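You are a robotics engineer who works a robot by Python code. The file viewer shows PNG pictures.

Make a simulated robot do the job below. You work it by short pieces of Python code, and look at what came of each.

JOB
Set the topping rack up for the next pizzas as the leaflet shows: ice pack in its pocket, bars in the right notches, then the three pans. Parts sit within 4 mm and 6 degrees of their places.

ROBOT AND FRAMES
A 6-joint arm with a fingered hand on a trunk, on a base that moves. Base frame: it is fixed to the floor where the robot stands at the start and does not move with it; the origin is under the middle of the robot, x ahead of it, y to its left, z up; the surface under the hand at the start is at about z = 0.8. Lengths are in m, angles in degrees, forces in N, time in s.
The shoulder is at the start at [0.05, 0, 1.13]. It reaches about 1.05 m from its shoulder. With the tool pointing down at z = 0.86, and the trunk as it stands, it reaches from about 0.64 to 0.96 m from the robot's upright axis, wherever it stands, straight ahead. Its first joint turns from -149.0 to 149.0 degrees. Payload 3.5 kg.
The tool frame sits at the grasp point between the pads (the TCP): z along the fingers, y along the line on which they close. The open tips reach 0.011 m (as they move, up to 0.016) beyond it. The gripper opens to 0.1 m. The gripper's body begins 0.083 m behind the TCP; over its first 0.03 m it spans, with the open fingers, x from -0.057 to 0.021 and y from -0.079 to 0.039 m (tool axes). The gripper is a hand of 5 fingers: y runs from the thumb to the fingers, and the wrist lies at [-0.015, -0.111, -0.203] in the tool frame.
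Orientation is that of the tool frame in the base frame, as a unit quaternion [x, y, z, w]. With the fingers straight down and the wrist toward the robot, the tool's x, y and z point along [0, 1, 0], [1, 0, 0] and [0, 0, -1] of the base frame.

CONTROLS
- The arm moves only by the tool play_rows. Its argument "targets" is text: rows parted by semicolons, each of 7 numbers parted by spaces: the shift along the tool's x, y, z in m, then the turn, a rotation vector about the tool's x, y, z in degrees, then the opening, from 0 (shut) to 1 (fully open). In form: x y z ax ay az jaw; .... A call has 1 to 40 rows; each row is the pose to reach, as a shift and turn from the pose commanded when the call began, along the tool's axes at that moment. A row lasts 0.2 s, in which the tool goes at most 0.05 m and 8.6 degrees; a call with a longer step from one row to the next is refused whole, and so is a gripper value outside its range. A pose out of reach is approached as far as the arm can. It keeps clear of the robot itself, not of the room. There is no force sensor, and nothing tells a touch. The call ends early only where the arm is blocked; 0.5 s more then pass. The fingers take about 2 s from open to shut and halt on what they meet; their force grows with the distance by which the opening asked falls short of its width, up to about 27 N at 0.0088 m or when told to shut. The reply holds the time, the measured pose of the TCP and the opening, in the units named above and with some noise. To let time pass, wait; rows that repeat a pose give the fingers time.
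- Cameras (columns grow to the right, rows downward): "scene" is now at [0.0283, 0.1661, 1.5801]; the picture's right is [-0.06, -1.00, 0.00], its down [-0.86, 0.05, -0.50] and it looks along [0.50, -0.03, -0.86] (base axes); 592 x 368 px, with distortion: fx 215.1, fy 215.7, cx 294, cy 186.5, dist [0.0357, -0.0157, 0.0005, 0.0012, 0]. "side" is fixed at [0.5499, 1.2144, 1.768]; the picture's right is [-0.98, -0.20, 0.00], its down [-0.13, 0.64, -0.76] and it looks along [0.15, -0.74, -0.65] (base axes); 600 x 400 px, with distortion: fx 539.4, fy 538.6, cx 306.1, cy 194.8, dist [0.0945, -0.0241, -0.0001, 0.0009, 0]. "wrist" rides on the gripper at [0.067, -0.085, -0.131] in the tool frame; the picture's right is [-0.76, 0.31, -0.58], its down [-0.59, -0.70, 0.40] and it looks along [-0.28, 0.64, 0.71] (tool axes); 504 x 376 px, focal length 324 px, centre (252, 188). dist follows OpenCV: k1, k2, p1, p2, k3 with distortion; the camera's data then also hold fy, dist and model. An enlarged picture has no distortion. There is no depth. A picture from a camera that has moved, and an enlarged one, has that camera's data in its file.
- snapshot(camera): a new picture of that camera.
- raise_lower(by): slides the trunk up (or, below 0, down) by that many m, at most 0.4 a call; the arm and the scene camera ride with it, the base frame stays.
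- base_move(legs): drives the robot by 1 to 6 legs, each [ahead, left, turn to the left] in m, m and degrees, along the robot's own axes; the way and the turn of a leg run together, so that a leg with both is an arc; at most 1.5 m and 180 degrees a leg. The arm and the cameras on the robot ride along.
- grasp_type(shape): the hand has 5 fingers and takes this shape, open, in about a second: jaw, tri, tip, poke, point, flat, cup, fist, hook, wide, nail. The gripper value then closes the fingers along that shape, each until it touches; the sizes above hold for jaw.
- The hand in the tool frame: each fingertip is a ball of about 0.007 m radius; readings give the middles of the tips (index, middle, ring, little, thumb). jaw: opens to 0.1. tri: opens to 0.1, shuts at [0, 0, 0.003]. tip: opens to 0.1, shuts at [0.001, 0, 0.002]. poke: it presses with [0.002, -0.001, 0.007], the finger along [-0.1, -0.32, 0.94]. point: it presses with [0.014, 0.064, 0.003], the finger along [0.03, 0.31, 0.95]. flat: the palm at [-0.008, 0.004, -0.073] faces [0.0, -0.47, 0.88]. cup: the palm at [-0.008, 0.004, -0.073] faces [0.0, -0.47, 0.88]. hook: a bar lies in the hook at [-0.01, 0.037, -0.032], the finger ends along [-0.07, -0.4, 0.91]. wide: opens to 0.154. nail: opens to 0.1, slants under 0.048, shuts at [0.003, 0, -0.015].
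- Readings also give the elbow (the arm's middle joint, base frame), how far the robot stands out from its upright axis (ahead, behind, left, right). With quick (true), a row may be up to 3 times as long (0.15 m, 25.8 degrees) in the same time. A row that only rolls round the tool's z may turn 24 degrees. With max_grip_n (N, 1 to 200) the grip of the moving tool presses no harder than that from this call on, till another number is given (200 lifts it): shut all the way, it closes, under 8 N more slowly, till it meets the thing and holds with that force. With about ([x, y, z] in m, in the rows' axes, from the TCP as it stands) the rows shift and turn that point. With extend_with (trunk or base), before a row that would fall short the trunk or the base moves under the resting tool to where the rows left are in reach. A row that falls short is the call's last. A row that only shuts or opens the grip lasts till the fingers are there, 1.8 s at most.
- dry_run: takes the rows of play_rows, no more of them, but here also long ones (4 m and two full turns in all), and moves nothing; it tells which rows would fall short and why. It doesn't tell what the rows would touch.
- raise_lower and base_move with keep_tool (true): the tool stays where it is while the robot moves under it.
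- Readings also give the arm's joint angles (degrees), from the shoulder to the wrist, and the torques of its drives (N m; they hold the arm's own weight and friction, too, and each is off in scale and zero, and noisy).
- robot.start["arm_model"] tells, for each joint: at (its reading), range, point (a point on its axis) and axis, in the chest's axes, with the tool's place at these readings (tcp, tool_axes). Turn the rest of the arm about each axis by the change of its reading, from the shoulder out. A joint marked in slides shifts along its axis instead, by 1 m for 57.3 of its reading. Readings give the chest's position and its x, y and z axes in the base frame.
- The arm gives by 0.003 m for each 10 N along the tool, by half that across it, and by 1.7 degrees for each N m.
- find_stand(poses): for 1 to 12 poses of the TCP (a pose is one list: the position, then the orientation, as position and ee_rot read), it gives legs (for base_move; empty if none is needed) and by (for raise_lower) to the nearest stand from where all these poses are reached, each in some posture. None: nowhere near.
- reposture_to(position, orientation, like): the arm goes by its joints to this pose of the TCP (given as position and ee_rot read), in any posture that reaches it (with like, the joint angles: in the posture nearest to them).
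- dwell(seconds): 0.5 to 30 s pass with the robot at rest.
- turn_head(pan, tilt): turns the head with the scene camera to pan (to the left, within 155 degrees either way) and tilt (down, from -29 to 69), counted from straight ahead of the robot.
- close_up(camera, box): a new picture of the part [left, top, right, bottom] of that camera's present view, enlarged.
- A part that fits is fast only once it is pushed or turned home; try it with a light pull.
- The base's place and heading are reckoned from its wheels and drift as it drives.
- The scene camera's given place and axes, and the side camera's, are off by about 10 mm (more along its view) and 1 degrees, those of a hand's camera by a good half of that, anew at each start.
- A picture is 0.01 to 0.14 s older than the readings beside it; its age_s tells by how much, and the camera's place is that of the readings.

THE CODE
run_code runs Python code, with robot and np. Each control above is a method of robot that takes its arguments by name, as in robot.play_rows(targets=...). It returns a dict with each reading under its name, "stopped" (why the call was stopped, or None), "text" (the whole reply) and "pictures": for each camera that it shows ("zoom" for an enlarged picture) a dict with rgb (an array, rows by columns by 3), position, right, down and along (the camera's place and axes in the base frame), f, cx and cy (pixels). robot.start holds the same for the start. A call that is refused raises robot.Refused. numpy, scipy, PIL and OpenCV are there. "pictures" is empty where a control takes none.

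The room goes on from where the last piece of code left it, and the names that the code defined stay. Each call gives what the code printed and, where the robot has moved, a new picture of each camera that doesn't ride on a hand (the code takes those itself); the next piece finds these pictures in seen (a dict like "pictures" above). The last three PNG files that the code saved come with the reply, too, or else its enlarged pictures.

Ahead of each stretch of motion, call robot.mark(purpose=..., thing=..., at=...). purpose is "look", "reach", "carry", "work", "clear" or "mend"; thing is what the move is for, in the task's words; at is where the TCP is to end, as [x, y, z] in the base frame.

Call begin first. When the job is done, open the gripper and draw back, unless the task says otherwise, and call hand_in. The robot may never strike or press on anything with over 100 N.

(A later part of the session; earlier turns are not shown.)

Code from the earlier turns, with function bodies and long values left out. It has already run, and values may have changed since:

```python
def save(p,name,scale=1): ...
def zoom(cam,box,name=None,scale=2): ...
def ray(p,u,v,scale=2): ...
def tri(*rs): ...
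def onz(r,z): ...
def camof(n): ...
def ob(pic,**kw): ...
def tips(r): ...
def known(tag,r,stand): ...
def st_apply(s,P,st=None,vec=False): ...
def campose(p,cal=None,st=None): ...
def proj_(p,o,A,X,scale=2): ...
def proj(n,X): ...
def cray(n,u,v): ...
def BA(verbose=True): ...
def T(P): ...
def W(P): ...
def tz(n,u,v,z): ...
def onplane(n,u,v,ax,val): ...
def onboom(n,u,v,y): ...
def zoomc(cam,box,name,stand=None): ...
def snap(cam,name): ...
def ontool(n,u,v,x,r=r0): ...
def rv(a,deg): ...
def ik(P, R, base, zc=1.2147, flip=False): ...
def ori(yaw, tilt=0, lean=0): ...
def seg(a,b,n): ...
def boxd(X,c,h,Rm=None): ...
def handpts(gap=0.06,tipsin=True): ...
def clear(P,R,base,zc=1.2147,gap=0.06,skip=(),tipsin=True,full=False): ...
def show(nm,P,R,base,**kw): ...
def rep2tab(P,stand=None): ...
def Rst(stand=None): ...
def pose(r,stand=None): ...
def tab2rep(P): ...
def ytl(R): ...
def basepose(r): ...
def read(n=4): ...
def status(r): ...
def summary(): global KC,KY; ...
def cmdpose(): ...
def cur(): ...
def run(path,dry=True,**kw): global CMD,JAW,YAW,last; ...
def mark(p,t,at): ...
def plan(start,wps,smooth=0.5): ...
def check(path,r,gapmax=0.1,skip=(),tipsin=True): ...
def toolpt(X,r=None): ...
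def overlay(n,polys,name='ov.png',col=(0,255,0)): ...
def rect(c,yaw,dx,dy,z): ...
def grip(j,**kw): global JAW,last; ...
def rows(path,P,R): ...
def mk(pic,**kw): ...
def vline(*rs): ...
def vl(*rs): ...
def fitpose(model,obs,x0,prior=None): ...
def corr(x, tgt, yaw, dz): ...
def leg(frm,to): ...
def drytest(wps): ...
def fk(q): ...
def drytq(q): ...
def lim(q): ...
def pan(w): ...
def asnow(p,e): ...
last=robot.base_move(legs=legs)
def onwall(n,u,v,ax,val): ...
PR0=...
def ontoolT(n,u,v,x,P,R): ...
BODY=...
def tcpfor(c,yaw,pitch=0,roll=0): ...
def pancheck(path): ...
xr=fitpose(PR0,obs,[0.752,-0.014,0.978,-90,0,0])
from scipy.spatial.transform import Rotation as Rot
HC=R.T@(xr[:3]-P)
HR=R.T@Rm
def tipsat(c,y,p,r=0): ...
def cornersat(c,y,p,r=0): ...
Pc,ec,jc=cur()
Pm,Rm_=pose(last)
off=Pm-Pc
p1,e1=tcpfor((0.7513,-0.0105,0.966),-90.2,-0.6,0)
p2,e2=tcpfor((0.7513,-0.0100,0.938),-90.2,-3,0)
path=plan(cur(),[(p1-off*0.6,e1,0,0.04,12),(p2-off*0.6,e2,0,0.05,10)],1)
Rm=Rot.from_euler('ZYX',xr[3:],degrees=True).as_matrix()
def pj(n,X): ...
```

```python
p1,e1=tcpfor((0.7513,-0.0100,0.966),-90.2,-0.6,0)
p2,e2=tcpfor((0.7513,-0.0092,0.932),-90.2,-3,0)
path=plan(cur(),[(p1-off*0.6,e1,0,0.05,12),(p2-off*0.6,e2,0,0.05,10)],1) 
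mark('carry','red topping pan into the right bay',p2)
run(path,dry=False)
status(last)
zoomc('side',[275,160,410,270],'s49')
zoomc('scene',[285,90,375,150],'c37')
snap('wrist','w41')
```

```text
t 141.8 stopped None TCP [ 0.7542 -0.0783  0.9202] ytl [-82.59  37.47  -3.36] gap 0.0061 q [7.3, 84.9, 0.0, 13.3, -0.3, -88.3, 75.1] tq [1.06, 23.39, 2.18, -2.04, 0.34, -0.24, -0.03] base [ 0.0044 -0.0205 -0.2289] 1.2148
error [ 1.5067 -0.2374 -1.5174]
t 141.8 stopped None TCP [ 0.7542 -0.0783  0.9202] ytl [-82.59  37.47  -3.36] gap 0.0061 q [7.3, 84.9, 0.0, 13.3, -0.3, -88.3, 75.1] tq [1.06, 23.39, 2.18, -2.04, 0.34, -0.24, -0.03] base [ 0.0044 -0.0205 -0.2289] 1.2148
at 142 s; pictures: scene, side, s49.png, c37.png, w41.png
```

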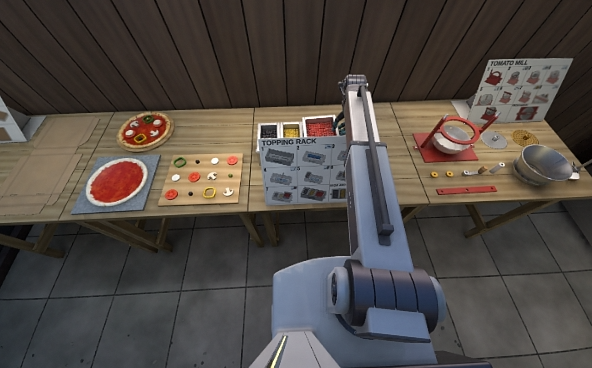

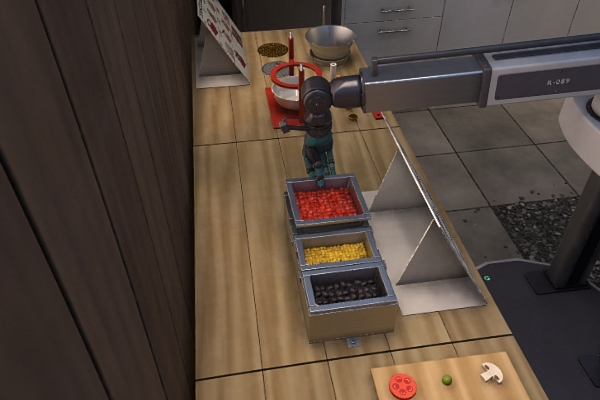

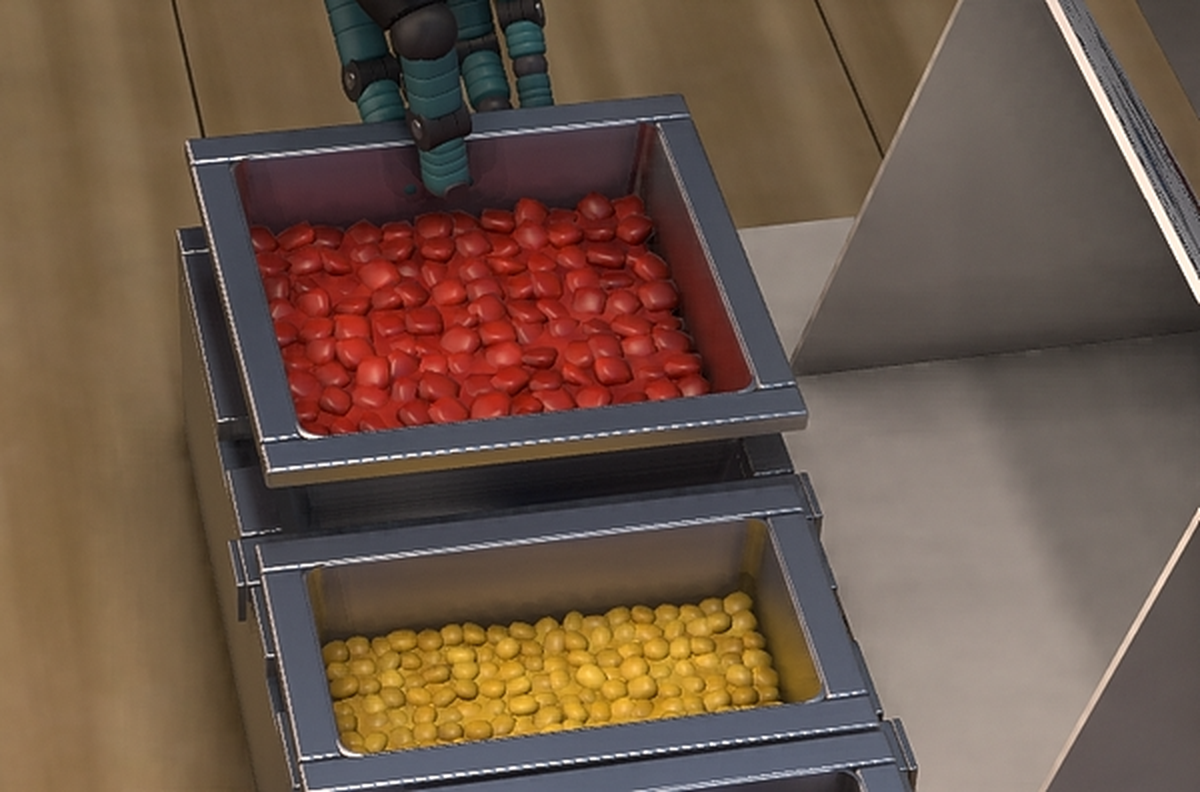

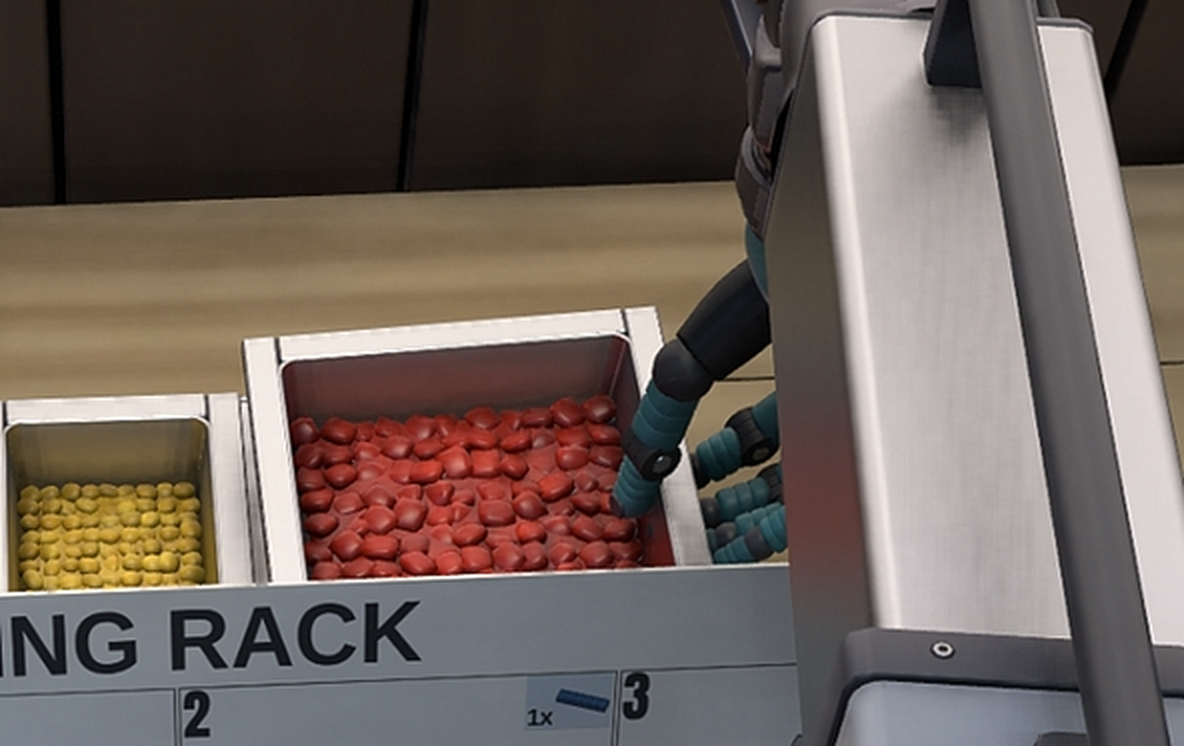

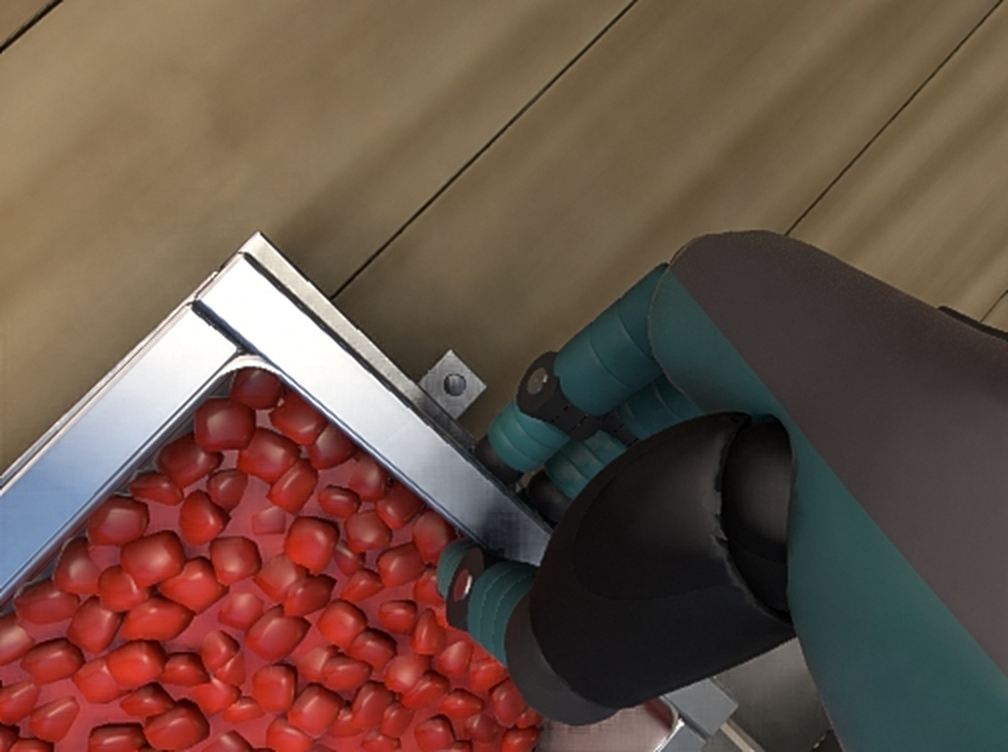

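```python
obs=mk('s49',FL=(186,141),FR=(683,95),NL=(267,473),NR=(807,412))+mk('c37',NL=(243,340),FL=(654,306))+mk('w41',FL=(243,252),FR=(735,708))
xr=fitpose(PR0,obs,[0.752,-0.010,0.932,-90,-3,0])
P,R=pose(last)
Rm=Rot.from_euler('ZYX',xr[3:],degrees=True).as_matrix()
HC_old,HR_old=HC.copy(),HR.copy()
HC=R.T@(xr[:3]-P); HR=R.T@Rm
print(HC,HC_old, np.degrees(Rot.from_matrix(HR_old.T@HR).as_rotvec()))
ft=np.array(last['fingertips']); tp=(ft-HC)@HR
print(tp.round(4)); print(tipsat(xr[:3],*xr[3:]).round(4), cornersat(xr[:3],*xr[3:]))
print('corn right edge', tz('s49',257,546,0.9023), tz('s49',803,487,0.9023))
print('rack far right corner', tz('s49',177,230,0.8953), tz('w41',259,232,0.8953))
```

```text
pose [  0.7497  -0.0097   0.9337 -89.1948  -1.8009   1.5929] sd [0.0002 0.0002 0.0003 0.1036 0.194  0.1837] res [ 1.3  0.1  0.3 -0.3 -0.3 -0.6 -0.1  1.1 -0.1 -0.6  1.7  1.8 -2.9 -0.   1.3 -0.5]
[ 0.0036 -0.0628  0.0308] [ 0.0056 -0.0608  0.0326] [1.6922 1.0855 1.1854]
[[ 0.0702  0.01   -0.0205]
 [ 0.0704 -0.0069 -0.0206]
 [ 0.0742 -0.0231 -0.0155]
 [ 0.0858 -0.0381 -0.0075]
 [ 0.0589  0.0013 -0.0099]]
[[ 0.7613 -0.0804  0.9157]
 [ 0.7445 -0.0808  0.9152]
 [ 0.7282 -0.0847  0.92  ]
 [ 0.7131 -0.0962  0.9279]
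 [ 0.7521 -0.0689  0.9257]] {'FL': array([ 0.838 , -0.0884,  0.9387]), 'FR': array([ 0.6637, -0.091 ,  0.9338]), 'NL': array([0.8358, 0.0715, 0.9336]), 'NR': array([0.6615, 0.0689, 0.9288])}
corn right edge [0.8393 0.0721 0.9023] [0.6622 0.075  0.9023]
rack far right corner [ 0.8423 -0.0934  0.8953] [ 0.8408 -0.0946  0.8953]
at 142 s; pictures: none, as the robot has not moved
```

```python
Pc,ec,jc=cur(); Pm,Rm_=pose(last)
off=Pm-Pc; print(off)
p2,e2=tcpfor((0.7513,-0.0094,0.9145),-90.2,-7.0,0.2)
print(p2,e2)
path=plan(cur(),[(p2-off,e2,0,0.02,6)],1) 
print(np.array(path).round(4))
mark('carry','red topping pan into the right bay',p2)
run(path,dry=False)
zoomc('side',[275,165,410,275],'s50')
zoomc('scene',[285,95,375,155],'c38')
snap('wrist','w42')
```

```text
[ 0.0015 -0.0002 -0.0015]
[ 0.7542 -0.079   0.9072] [-84.085   32.4471  -5.3202]
[[  0.7527  -0.0781   0.9214 -82.4425  37.2204  -3.3783   0.    ]
 [  0.7527  -0.0781   0.9206 -82.5473  36.9156  -3.5022   0.    ]
 [  0.7527  -0.0782   0.9193 -82.7163  36.4245  -3.702    0.    ]
 [  0.7527  -0.0783   0.9175 -82.9494  35.7471  -3.9777   0.    ]
 [  0.7527  -0.0784   0.9152 -83.2434  34.8929  -4.3252   0.    ]
 [  0.7527  -0.0785   0.9129 -83.5373  34.0388  -4.6727   0.    ]
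 [  0.7527  -0.0786   0.9111 -83.7704  33.3613  -4.9483   0.    ]
 [  0.7527  -0.0787   0.9098 -83.9394  32.8702  -5.1481   0.    ]
 [  0.7527  -0.0787   0.909  -84.0443  32.5655  -5.2721   0.    ]
 [  0.7527  -0.0787   0.9087 -84.085   32.4471  -5.3202   0.    ]]
t 144.2 stopped None TCP [ 0.7529 -0.0792  0.9084] ytl [-83.75  32.67  -5.37] gap 0.0058 q [5.7, 84.1, 0.0, 13.4, -5.4, -88.4, 78.1] tq [1.64, 24.01, 2.21, -1.76, 0.05, -0.13, 0.11] base [ 0.0043 -0.0203 -0.2289] 1.2148
error [ 0.2307 -0.4222 -0.2751]
at 144 s; pictures: scene, side, s50.png, c38.png, w42.png
```

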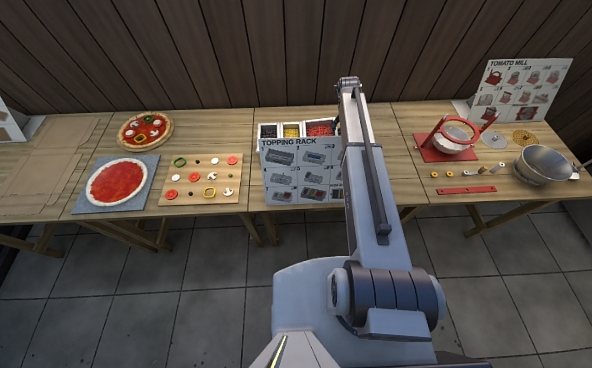

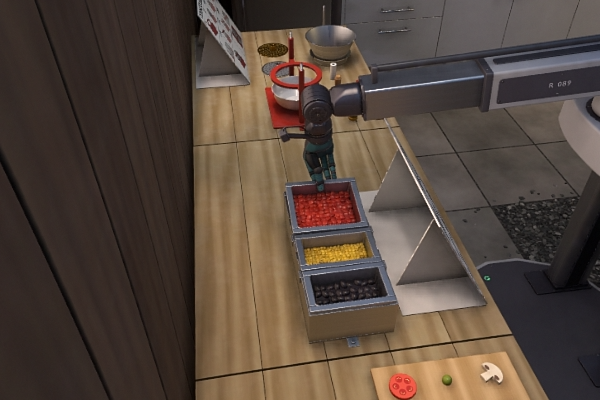

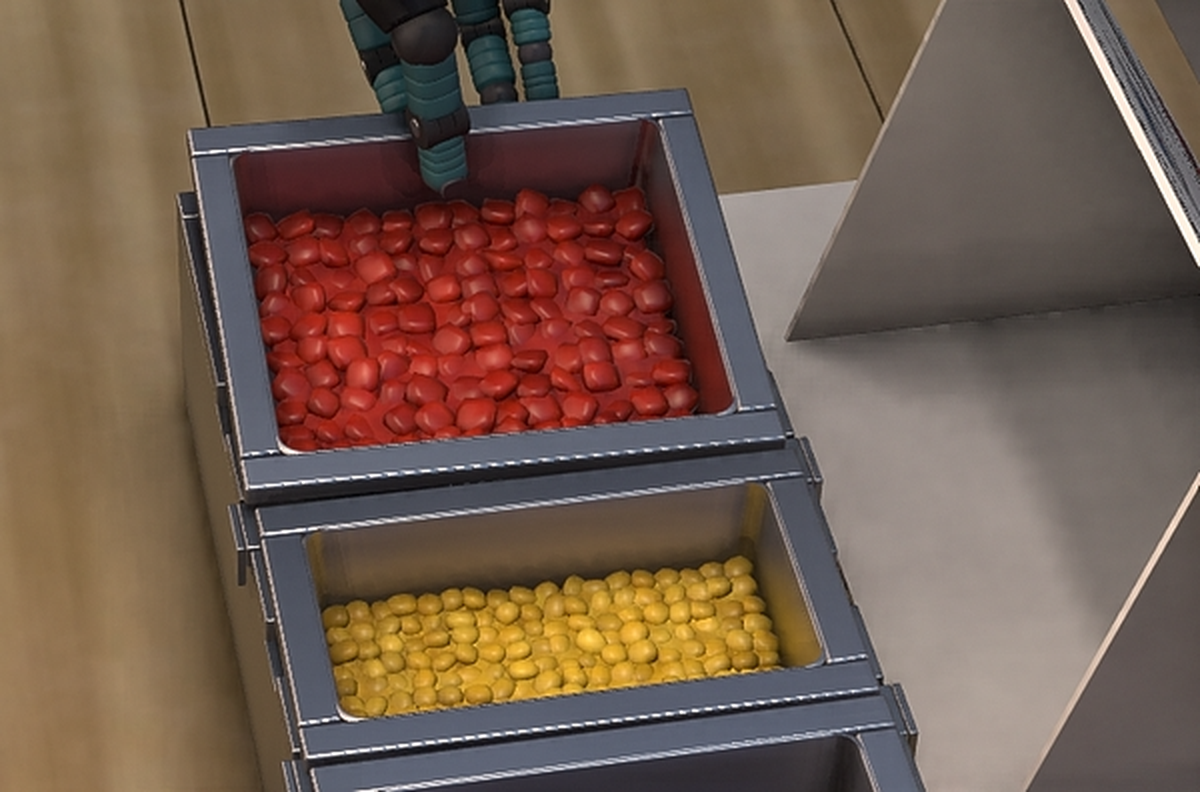

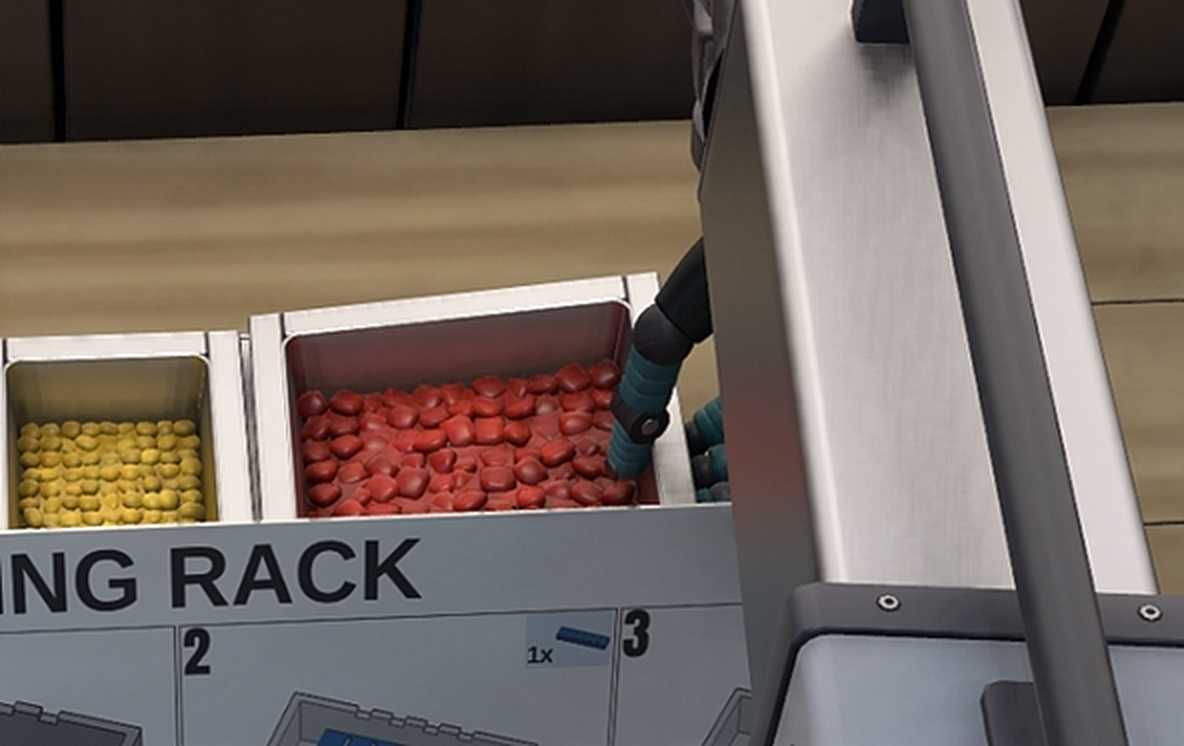

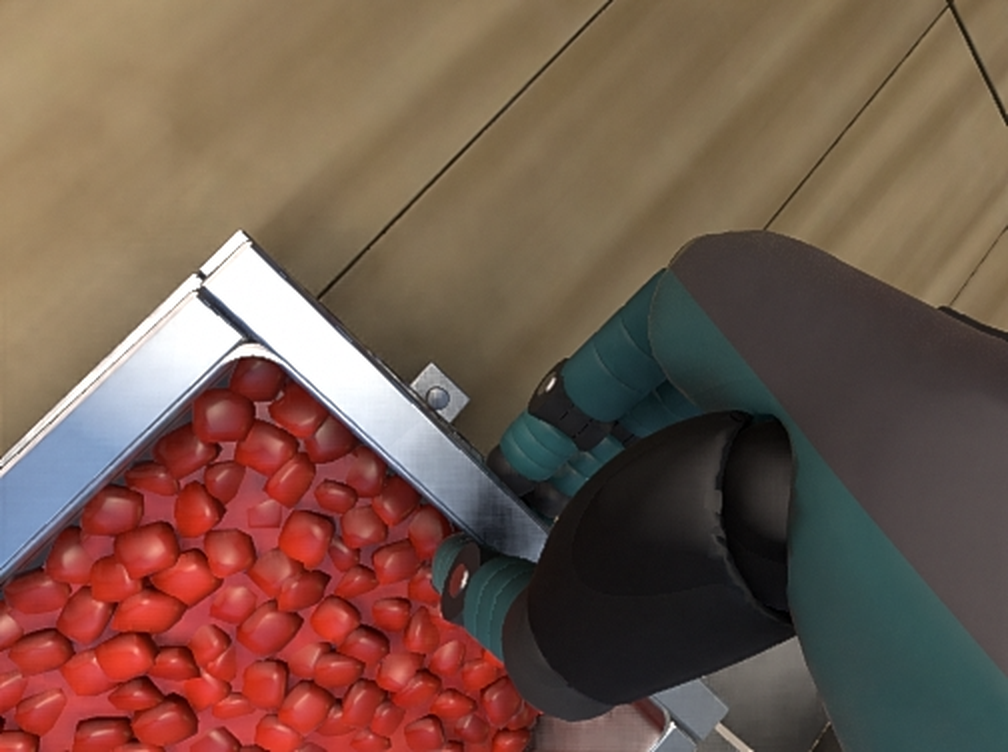

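```python
obs=mk('s50',FL=(187,129),FR=(685,89),NL=(246,488),NR=(785,436))+mk('c38',NL=(249,315),FL=(657,272))+mk('w42',FL=(249,239),FR=(729,710))
xr=fitpose(PR0,obs,[0.752,-0.010,0.915,-90,-7,0])
P,R=pose(last)
Rm=Rot.from_euler('ZYX',xr[3:],degrees=True).as_matrix()
HC=R.T@(xr[:3]-P); HR=R.T@Rm
ft=np.array(last['fingertips']); tp=(ft-HC)@HR
print(tp.round(4)); print(tipsat(xr[:3],*xr[3:]).round(4), cornersat(xr[:3],*xr[3:]))
print(R.round(3))
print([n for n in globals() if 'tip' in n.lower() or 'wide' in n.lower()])
print(last['fingertips'])
```

```text
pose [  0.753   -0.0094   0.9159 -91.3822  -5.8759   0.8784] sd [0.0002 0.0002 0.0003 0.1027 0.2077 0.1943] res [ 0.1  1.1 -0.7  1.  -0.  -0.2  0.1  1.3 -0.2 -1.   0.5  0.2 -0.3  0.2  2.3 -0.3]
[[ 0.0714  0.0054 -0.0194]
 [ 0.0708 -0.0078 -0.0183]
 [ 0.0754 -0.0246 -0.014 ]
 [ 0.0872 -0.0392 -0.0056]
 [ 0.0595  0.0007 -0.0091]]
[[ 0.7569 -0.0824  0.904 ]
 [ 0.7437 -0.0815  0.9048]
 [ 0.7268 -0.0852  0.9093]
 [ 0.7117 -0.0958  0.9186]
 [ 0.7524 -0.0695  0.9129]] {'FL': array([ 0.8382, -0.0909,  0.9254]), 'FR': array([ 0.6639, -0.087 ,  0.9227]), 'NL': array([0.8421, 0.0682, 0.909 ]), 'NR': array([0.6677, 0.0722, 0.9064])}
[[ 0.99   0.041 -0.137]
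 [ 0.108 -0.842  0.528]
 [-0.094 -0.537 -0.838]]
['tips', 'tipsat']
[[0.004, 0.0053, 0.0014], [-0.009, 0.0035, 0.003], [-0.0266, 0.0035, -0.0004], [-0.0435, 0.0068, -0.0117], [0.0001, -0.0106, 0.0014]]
at 144 s; pictures: none, as the robot has not moved
```

```python
Pc,ec,jc=cur()
rows=[]
e_t=ec+np.array([0.5,-2.0,-0.3])
P_t=Pc+np.array([0,-0.0002,-0.0012])
for s in (0.3,0.7,1.0):
    rows.append([*(Pc+(P_t-Pc)*s),*(ec+(e_t-ec)*s),0.0])
js=[0.03,0.055,0.08,0.105,0.13,0.155,0.18,0.205,0.23,0.26]
for i,j in enumerate(js):
    d=max(0,j*0.154-0.008)
    s=d/0.032
    rows.append([*(P_t+np.array([0,-0.008*s-0.0001*(i+1),0.255*d+0.0001*min(i+1,3)])),*e_t,j])
rows=np.array(rows); print(rows.round(4))
mark('carry','red topping pan into the right bay',P_t)
run(rows[:3],dry=False) if False else None
print(check(rows,last,gapmax=0.154,tipsin=True))
run(rows,dry=False)
print(last['fingertips'])
zoomc('side',[275,165,410,275],'s51')
zoomc('scene',[285,95,375,155],'c39')
snap('wrist','w43')
```

```text
[[  0.7527  -0.0788   0.9083 -83.935   31.8471  -5.4102   0.    ]
 [  0.7527  -0.0789   0.9078 -83.735   31.0471  -5.5302   0.    ]
 [  0.7527  -0.0789   0.9075 -83.585   30.4471  -5.6202   0.    ]
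 [  0.7527  -0.079    0.9076 -83.585   30.4471  -5.6202   0.03  ]
 [  0.7527  -0.0793   0.9078 -83.585   30.4471  -5.6202   0.055 ]
 [  0.7527  -0.0803   0.9089 -83.585   30.4471  -5.6202   0.08  ]
 [  0.7527  -0.0814   0.9099 -83.585   30.4471  -5.6202   0.105 ]
 [  0.7527  -0.0824   0.9108 -83.585   30.4471  -5.6202   0.13  ]
 [  0.7527  -0.0835   0.9118 -83.585   30.4471  -5.6202   0.155 ]
 [  0.7527  -0.0846   0.9128 -83.585   30.4471  -5.6202   0.18  ]
 [  0.7527  -0.0856   0.9138 -83.585   30.4471  -5.6202   0.205 ]
 [  0.7527  -0.0867   0.9148 -83.585   30.4471  -5.6202   0.23  ]
 [  0.7527  -0.0879   0.9159 -83.585   30.4471  -5.6202   0.26  ]]
13 rows; lim (np.float64(26.4), 12, array([  5.7,  84.6,   0. ,  13.4,  -7.6, -88.6,  77.8])) [('hand-rackR', -4, 4), ('hand-rackN', 38, 3), ('boom-leaf', 52, 2), ('hand-rackF', 62, 6)]
(np.float64(-0.003925444693201025), np.float64(26.4))
Traceback (most recent call last):
  File "code99", line 16, in <module>
    run(rows,dry=False)
    ~~~^^^^^^^^^^^^^^^^
  File "code21", line 11, in run
    part=path[i:i+40];P,R=cmdpose();t=rows(part,P,R)
                                      ~~~~^^^^^^^^^^
TypeError: 'numpy.ndarray' object is not callable
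at 144 s; pictures: none, as the robot has not moved
```

```python
import dis, gc, types
relpath=rows.copy()
old=[o for o in gc.get_objects() if isinstance(o,types.FunctionType) and o.__name__=='rows']
print(old)
dis.dis(run)
dis.dis(cmdpose); dis.dis(cur); dis.dis(pose)
print(cmdpose(), ori(*cur()[1]))
```

```text
1 (dry)
              TO_BOOL
              POP_JUMP_IF_FALSE       58 (to L2)

 13           LOAD_GLOBAL              8 (robot)
              LOAD_ATTR               11 (dry_run + NULL|self)
              LOAD_FAST                7 (t)
              LOAD_CONST               3 (('targets',))
              CALL_KW                  1
              LOAD_CONST               4 ('text')
              BINARY_SUBSCR
              STORE_FAST               8 (d)

 14           LOAD_FAST                8 (d)
              LOAD_ATTR               13 (startswith + NULL|self)
              LOAD_CONST               5 ('every row')
              CALL                     1
              TO_BOOL
              POP_JUMP_IF_TRUE        14 (to L2)
              LOAD_GLOBAL             15 (print + NULL)
              LOAD_CONST               6 ('DRY:')
              LOAD_FAST                8 (d)
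              CALL                     2
              POP_TOP
              POP_TOP
              RETURN_CONST             0 (None)

 15   L2:     LOAD_GLOBAL              8 (robot)
              LOAD_ATTR               16 (play_rows)
              PUSH_NULL
              LOAD_CONST              14 (())
              LOAD_CONST               7 ('targets')
              LOAD_FAST                7 (t)
              BUILD_MAP                1
              LOAD_FAST                2 (kw)
              DICT_MERGE               1
              CALL_FUNCTION_EX         1
              STORE_GLOBAL             9 (last)
              LOAD_FAST                4 (part)
              LOAD_CONST               8 (-1)
              BINARY_SUBSCR
              STORE_FAST               9 (k)

 16           LOAD_GLOBAL             21 (tab2rep + NULL)
              LOAD_FAST                9 (k)
              LOAD_CONST               0 (None)
              LOAD_CONST               9 (3)
              BINARY_SLICE
              CALL                     1
              LOAD_GLOBAL             23 (Rst + NULL)
              CALL                     0
              LOAD_ATTR               24 (T)
              LOAD_GLOBAL             27 (ori + NULL)
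              LOAD_FAST                9 (k)
              LOAD_CONST               9 (3)
              LOAD_CONST              10 (6)
              BINARY_SLICE
              CALL_FUNCTION_EX         0
              BINARY_OP                4 (@)
              BUILD_TUPLE              2
              STORE_GLOBAL            14 (CMD)
              LOAD_FAST                9 (k)
              LOAD_CONST              10 (6)
              BINARY_SUBSCR
              STORE_GLOBAL            15 (JAW)
              LOAD_FAST                9 (k)
              LOAD_CONST               9 (3)
              BINARY_SUBSCR
              STORE_GLOBAL            16 (YAW)

 17           LOAD_GLOBAL             18 (last)
              LOAD_CONST              11 ('stopped')
              BINARY_SUBSCR
              TO_BOOL
              POP_JUMP_IF_TRUE         2 (to L3)
              JUMP_BACKWARD          200 (to L1)
      L3:     LOAD_GLOBAL             15 (print + NULL)
              LOAD_GLOBAL             18 (last)
              LOAD_CONST               4 ('text')
              BINARY_SUBSCR
              CALL                     1
              POP_TOP
              LOAD_CONST               0 (None)
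              STORE_GLOBAL            14 (CMD)
              POP_TOP
              JUMP_FORWARD             2 (to L5)

 10   L4:     END_FOR
              POP_TOP

 18   L5:     LOAD_GLOBAL             35 (status + NULL)
              LOAD_GLOBAL             18 (last)
              CALL                     1
              POP_TOP
              LOAD_GLOBAL             15 (print + NULL)
              LOAD_CONST              12 ('error')
              LOAD_GLOBAL             37 (pose + NULL)
              LOAD_GLOBAL             18 (last)
              CALL                     1
              LOAD_CONST               1 (0)
              BINARY_SUBSCR
              LOAD_FAST                0 (path)
              LOAD_CONST               8 (-1)
              BINARY_SUBSCR
              LOAD_CONST               0 (None)
              LOAD_CONST               9 (3)
              BINARY_SLICE
              BINARY_OP               10 (-)
              LOAD_CONST              13 (1000)
              BINARY_OP                5 (*)
              CALL                     2
              POP_TOP
              LOAD_GLOBAL             18 (last)
              RETURN_VALUE
  2           RESUME                   0

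  3           LOAD_GLOBAL              0 (CMD)
              POP_JUMP_IF_NOT_NONE    15 (to L1)
              LOAD_GLOBAL              3 (pose + NULL)
              LOAD_GLOBAL              4 (last)
              CALL                     1
              RETURN_VALUE

  4   L1:     LOAD_GLOBAL              7 (rep2tab + NULL)
              LOAD_GLOBAL              0 (CMD)
              LOAD_CONST               1 (0)
              BINARY_SUBSCR
              CALL                     1
              LOAD_GLOBAL              9 (Rst + NULL)
              CALL                     0
              LOAD_GLOBAL              0 (CMD)
              LOAD_CONST               2 (1)
              BINARY_SUBSCR
              BINARY_OP                4 (@)
              BUILD_TUPLE              2
              RETURN_VALUE
  6           RESUME                   0

  7           LOAD_GLOBAL              1 (cmdpose + NULL)
              CALL                     0
              UNPACK_SEQUENCE          2
              STORE_FAST_STORE_FAST    1 (P, R)
              LOAD_GLOBAL              3 (ytl + NULL)
              LOAD_FAST                1 (R)
              CALL                     1
              STORE_FAST_LOAD_FAST    34 (e, e)
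              LOAD_CONST               1 (0)
              COPY                     2
              COPY                     2
              BINARY_SUBSCR
              LOAD_CONST               2 (360)
              LOAD_GLOBAL              4 (np)
              LOAD_ATTR                7 (round + NULL|self)
              LOAD_GLOBAL              8 (YAW)
              LOAD_FAST                2 (e)
              LOAD_CONST               1 (0)
              BINARY_SUBSCR
              BINARY_OP               10 (-)
              LOAD_CONST               2 (360)
              BINARY_OP               11 (/)
              CALL                     1
              BINARY_OP                5 (*)
              BINARY_OP               13 (+=)
              SWAP                     3
              SWAP                     2
              STORE_SUBSCR
              LOAD_FAST_LOAD_FAST      2 (P, e)
              LOAD_GLOBAL             10 (JAW)
              BUILD_TUPLE              3
              RETURN_VALUE
  4           RESUME                   0
              LOAD_GLOBAL              1 (rep2tab + NULL)
              LOAD_FAST                0 (r)
              LOAD_CONST               1 ('position')
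              BINARY_SUBSCR
              LOAD_FAST                1 (stand)
              CALL                     2
              LOAD_GLOBAL              3 (Rst + NULL)
              LOAD_FAST                1 (stand)
              CALL                     1
              LOAD_GLOBAL              4 (Rot)
              LOAD_ATTR                7 (from_quat + NULL|self)
              LOAD_FAST                0 (r)
              LOAD_CONST               2 ('ee_rot')
              BINARY_SUBSCR
              CALL                     1
              LOAD_ATTR                9 (as_matrix + NULL|self)
              CALL                     0
              BINARY_OP                4 (@)
              BUILD_TUPLE              2
              RETURN_VALUE
(array([ 0.7527, -0.0787,  0.9087]), array([[ 0.9904,  0.0375, -0.1331],
       [ 0.1026, -0.8445,  0.5256],
       [-0.0927, -0.5342, -0.8403]])) [[ 0.9904  0.0375 -0.1331]
 [ 0.1026 -0.8445  0.5256]
 [-0.0927 -0.5342 -0.8403]]
at 144 s; pictures: none, as the robot has not moved
```

```python
def rows(part,P,R):
    out=[]
    for k in part:
        s=R.T@(np.array(k[:3])-P)
        v=np.degrees(Rot.from_matrix(R.T@ori(*k[3:6])).as_rotvec())
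        out.append('%.5f %.5f %.5f %.3f %.3f %.3f %.4f'%(*s,*v,min(1,max(0,k[6]))))
    return '; '.join(out)
t=rows(relpath,*cmdpose()); print(t.replace('; ','\n'))
vals=np.array([[float(x) for x in r.split()] for r in t.split(';')])
assert np.abs(vals[:,:3]).max()<0.015 and np.abs(vals[:,3:6]).max()<3
run(relpath,dry=True)
print(last['fingertips'])
zoomc('side',[275,165,410,275],'s51')
zoomc('scene',[285,95,375,155],'c39')
snap('wrist','w43')
```

```text
0.00003 0.00024 0.00027 -0.614 -0.156 -0.079 0.0000
0.00006 0.00057 0.00063 -1.433 -0.362 -0.186 0.0000
0.00009 0.00081 0.00090 -2.048 -0.516 -0.268 0.0000
0.00007 0.00084 0.00077 -2.048 -0.516 -0.268 0.0300
0.00003 0.00091 0.00047 -2.048 -0.516 -0.268 0.0550
-0.00018 0.00123 -0.00100 -2.048 -0.516 -0.268 0.0800
-0.00038 0.00160 -0.00238 -2.048 -0.516 -0.268 0.1050
-0.00058 0.00197 -0.00377 -2.048 -0.516 -0.268 0.1300
-0.00078 0.00235 -0.00515 -2.048 -0.516 -0.268 0.1550
-0.00098 0.00272 -0.00653 -2.048 -0.516 -0.268 0.1800
-0.00118 0.00309 -0.00792 -2.048 -0.516 -0.268 0.2050
-0.00138 0.00346 -0.00930 -2.048 -0.516 -0.268 0.2300
-0.00162 0.00389 -0.01095 -2.048 -0.516 -0.268 0.2600
t 148.1 stopped None TCP [ 0.7524 -0.0876  0.9172] ytl [-83.7   30.52  -5.5 ] gap 0.0395 q [5.8, 84.7, 0.0, 13.4, -7.4, -88.7, 77.7] tq [0.79, 20.43, 2.31, -1.58, -0.25, -0.21, 0.0] base [ 0.004  -0.0204 -0.2289] 1.2148
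error [-0.3163  0.2983  1.2547]
[[0.0059, 0.028, 0.0039], [-0.0106, 0.0267, 0.0039], [-0.027, 0.0271, -0.0002], [-0.0422, 0.0279, -0.0119], [0.0006, -0.0267, 0.0027]]
at 148 s; pictures: scene, side, s51.png, c39.png, w43.png
```

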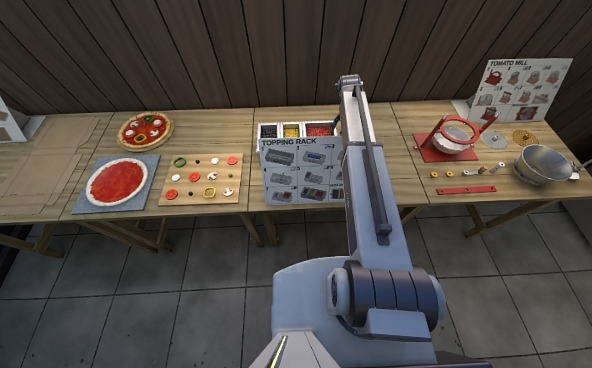

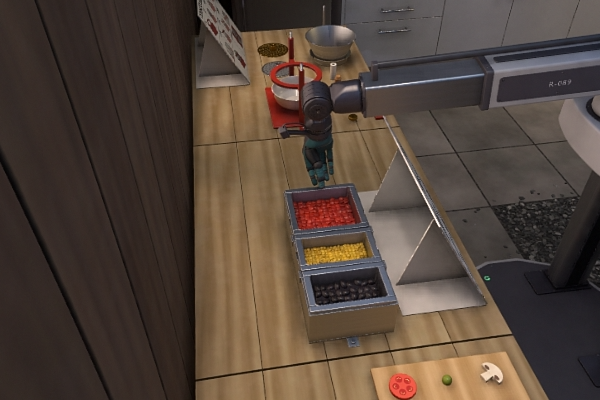

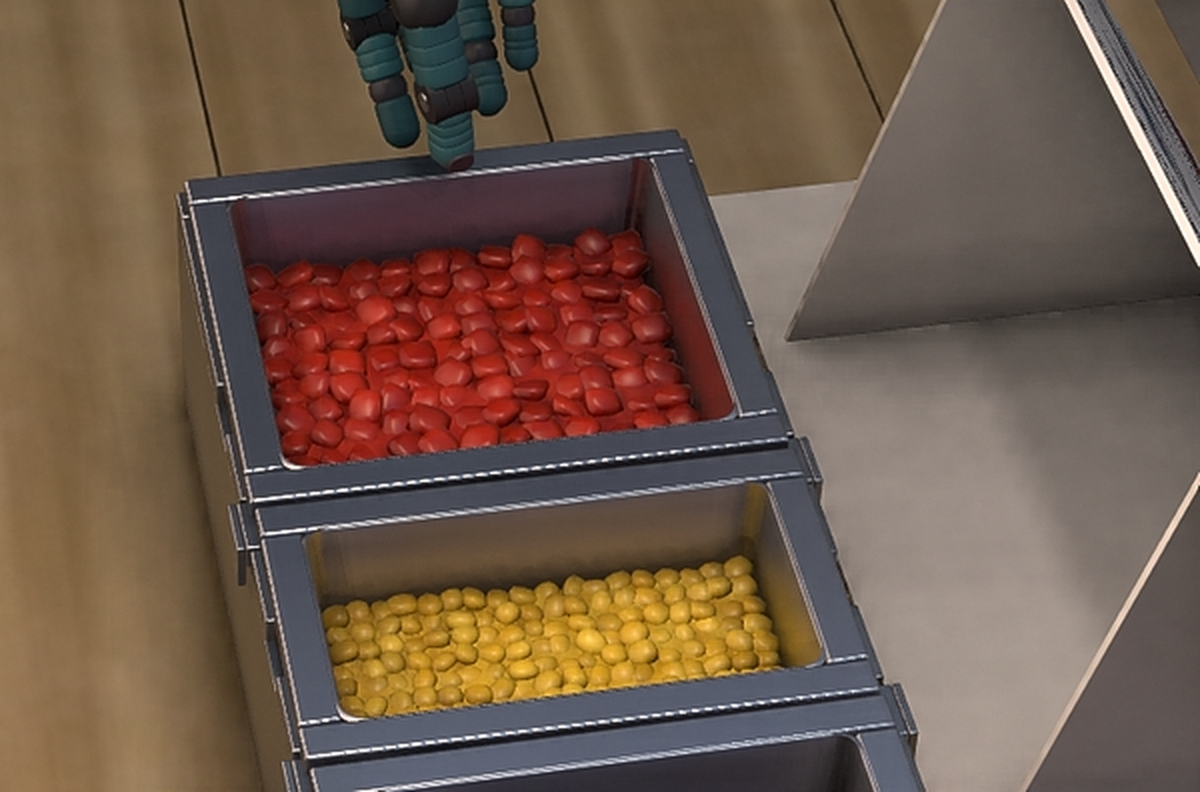

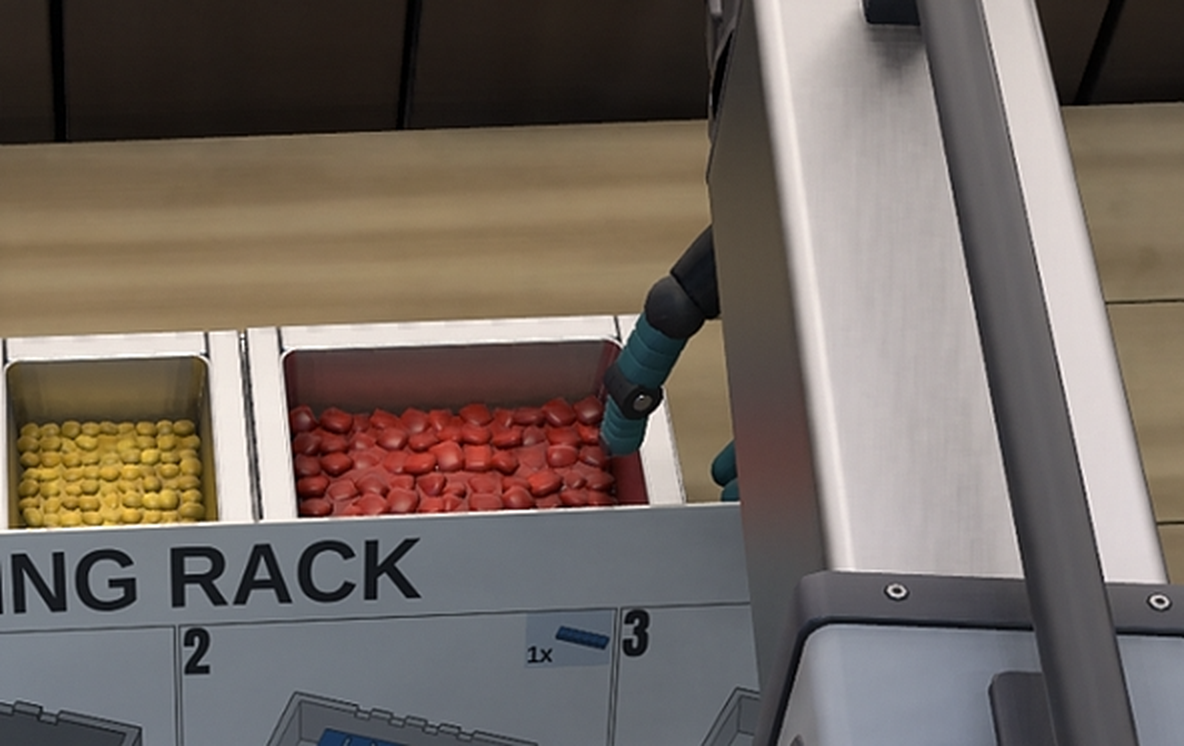

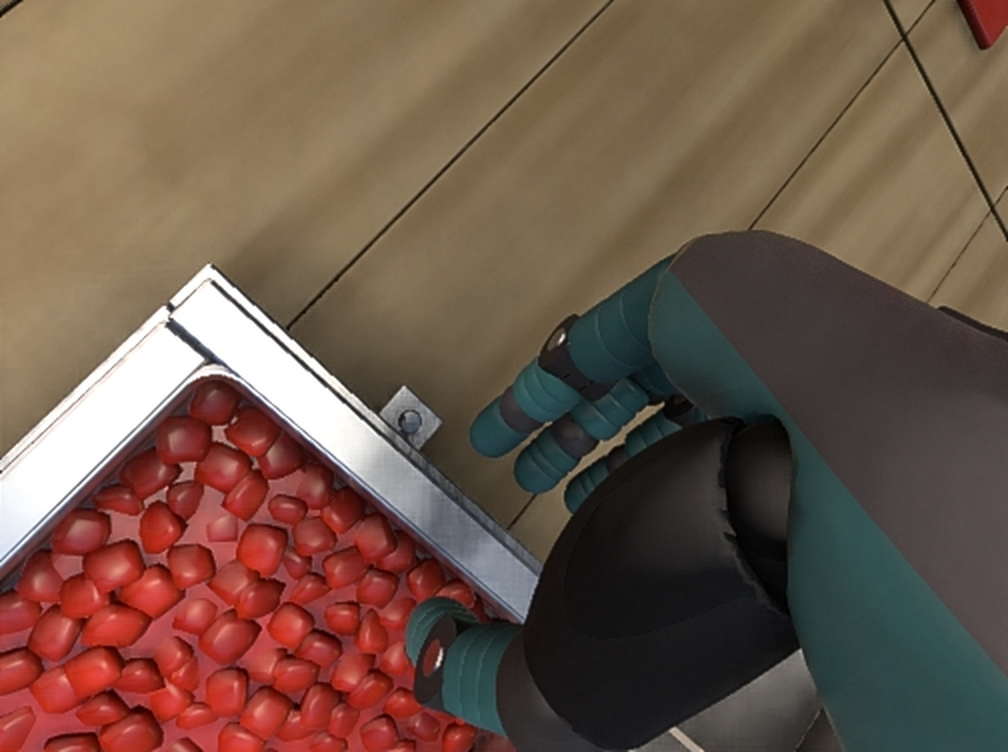

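```python
pts={'FL':(187,181),'FR':(677,130),'NL':(250,499),'NR':(788,437)}
cs={k:tz('s51',*v,0.9023) for k,v in pts.items()}
for k,v in cs.items(): print(k,v)
print('centre',np.mean(list(cs.values()),0))
obs=mk('s51',**pts)+mk('c39',NL=(246,329))+mk('w43',FL=(209,279))
xr=fitpose(PR0,obs,[0.752,-0.010,0.903,-90,0,0])
zoomc('side',[275,170,415,345],'s52')
zoomc('side',[280,215,325,250],'s53')
zoomc('side',[345,210,390,245],'s54')
```

```text
FL [ 0.8388 -0.0915  0.9023]
FR [ 0.6644 -0.0903  0.9023]
NL [0.8406 0.0668 0.9023]
NR [0.6653 0.0678 0.9023]
centre [ 0.7523 -0.0118  0.9023]
pose [  0.7523  -0.0099   0.9037 -90.644    0.5384  -0.4226] sd [0.0002 0.0004 0.0004 0.158  0.229  0.2679] res [ 0.4  0.7  1.  -0.4  1.1  1.   0.7  0.5 -0.  -1.7  0.  -2.3]
at 148 s; pictures: s52.png, s53.png, s54.png
```

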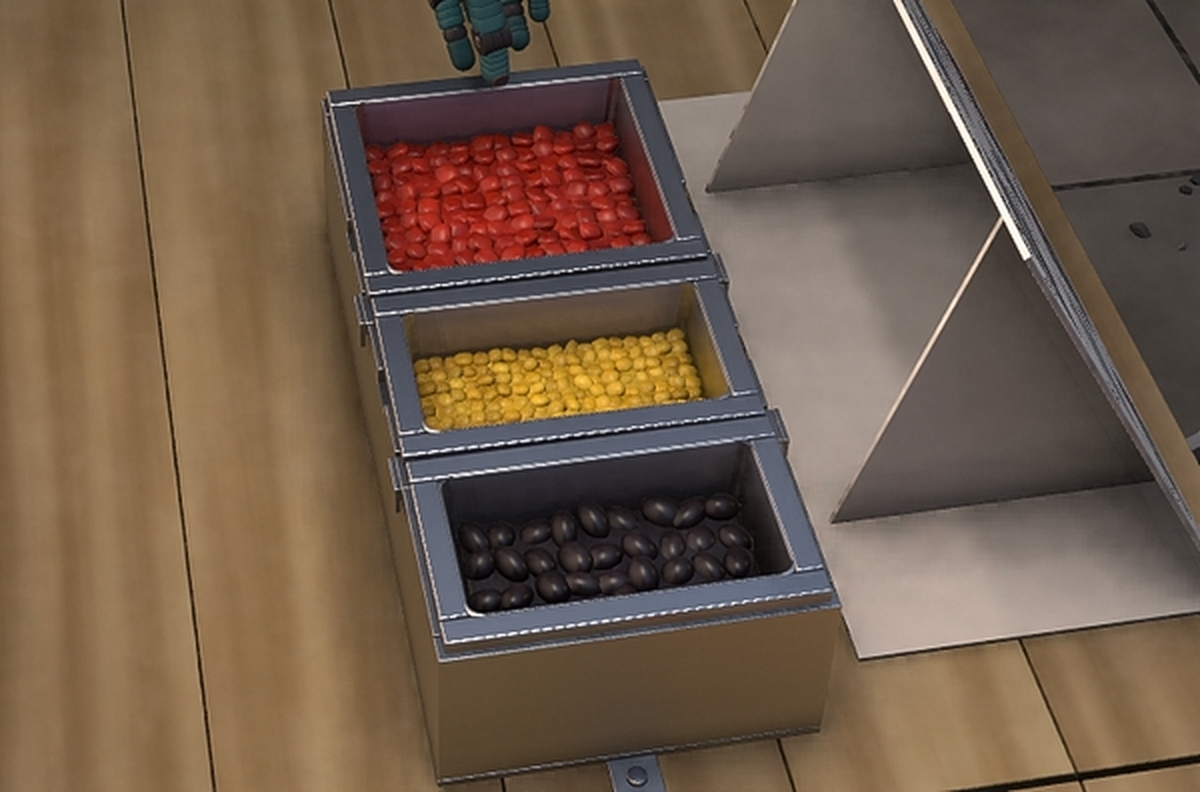

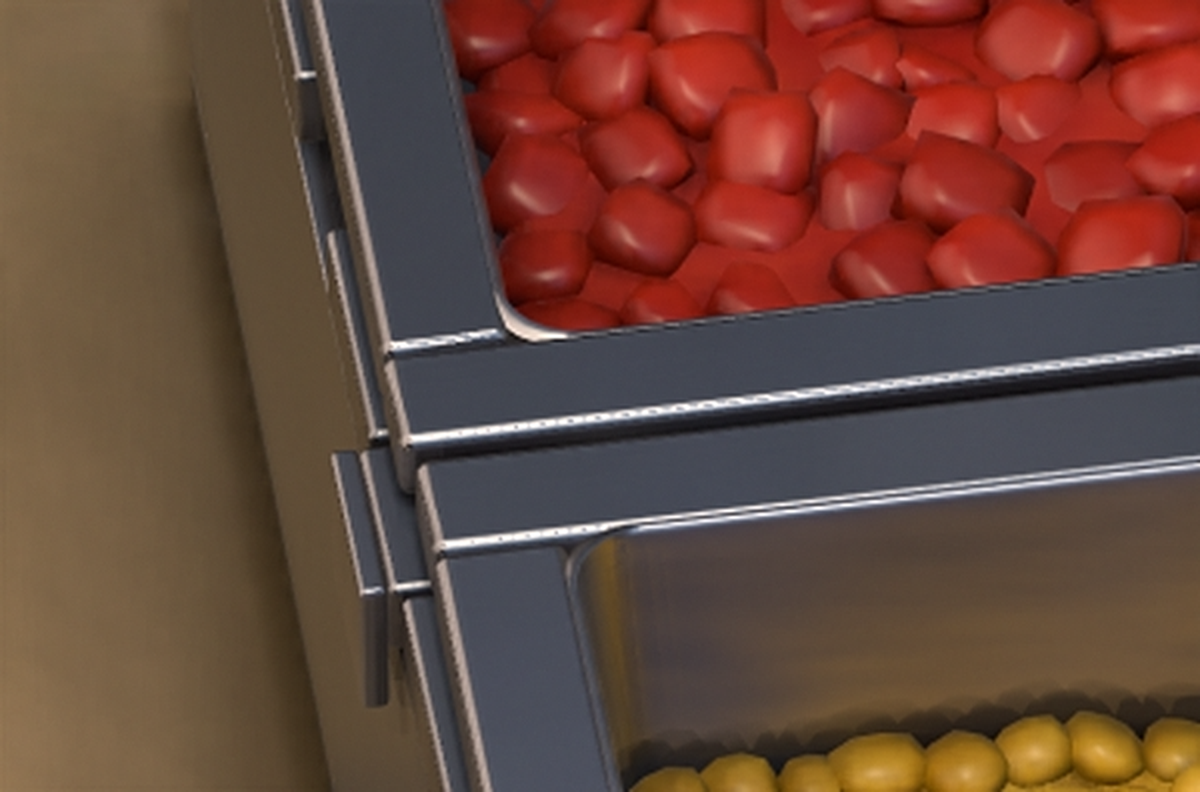

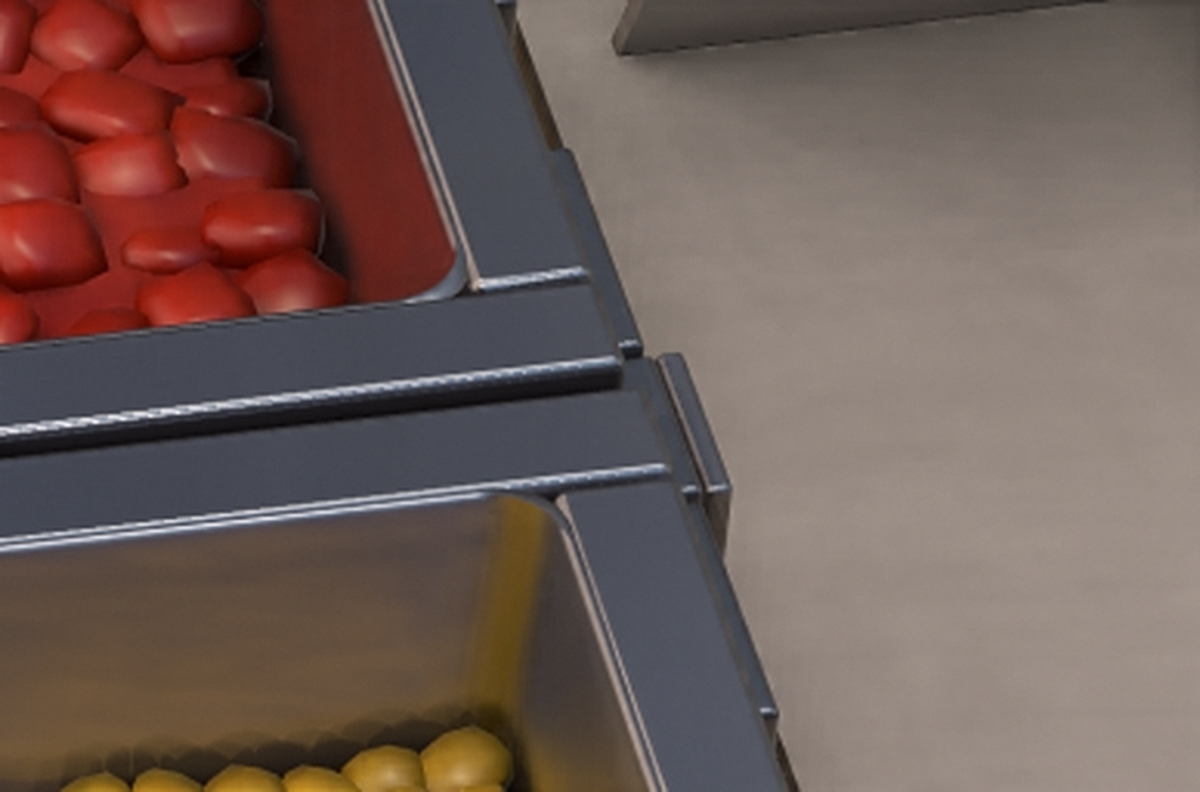

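```python
print('wrist pan FL',tz('w43',209,279,0.9023),'rack',tz('w43',209,264,0.8953))
print('s53 pan NL',tz('s53',408,442,0.9023),'corn',tz('s53',418,466,0.9023))
print('s54 pan NR',tz('s54',620,362,0.9023),'corn',tz('s54',636,390,0.9023))
zoomc('side',[280,180,310,202],'s55')
zoomc('side',[340,173,370,195],'s56')
zoomc('wrist',[60,105,200,235],'w44')
```

```text
wrist pan FL [ 0.838  -0.0901  0.9023] rack [ 0.8407 -0.0931  0.8953]
s53 pan NL [0.8401 0.0679 0.9023] corn [0.8396 0.0715 0.9023]
s54 pan NR [0.6659 0.0688 0.9023] corn [0.6653 0.0731 0.9023]
at 148 s; pictures: s55.png, s56.png, w44.png
```

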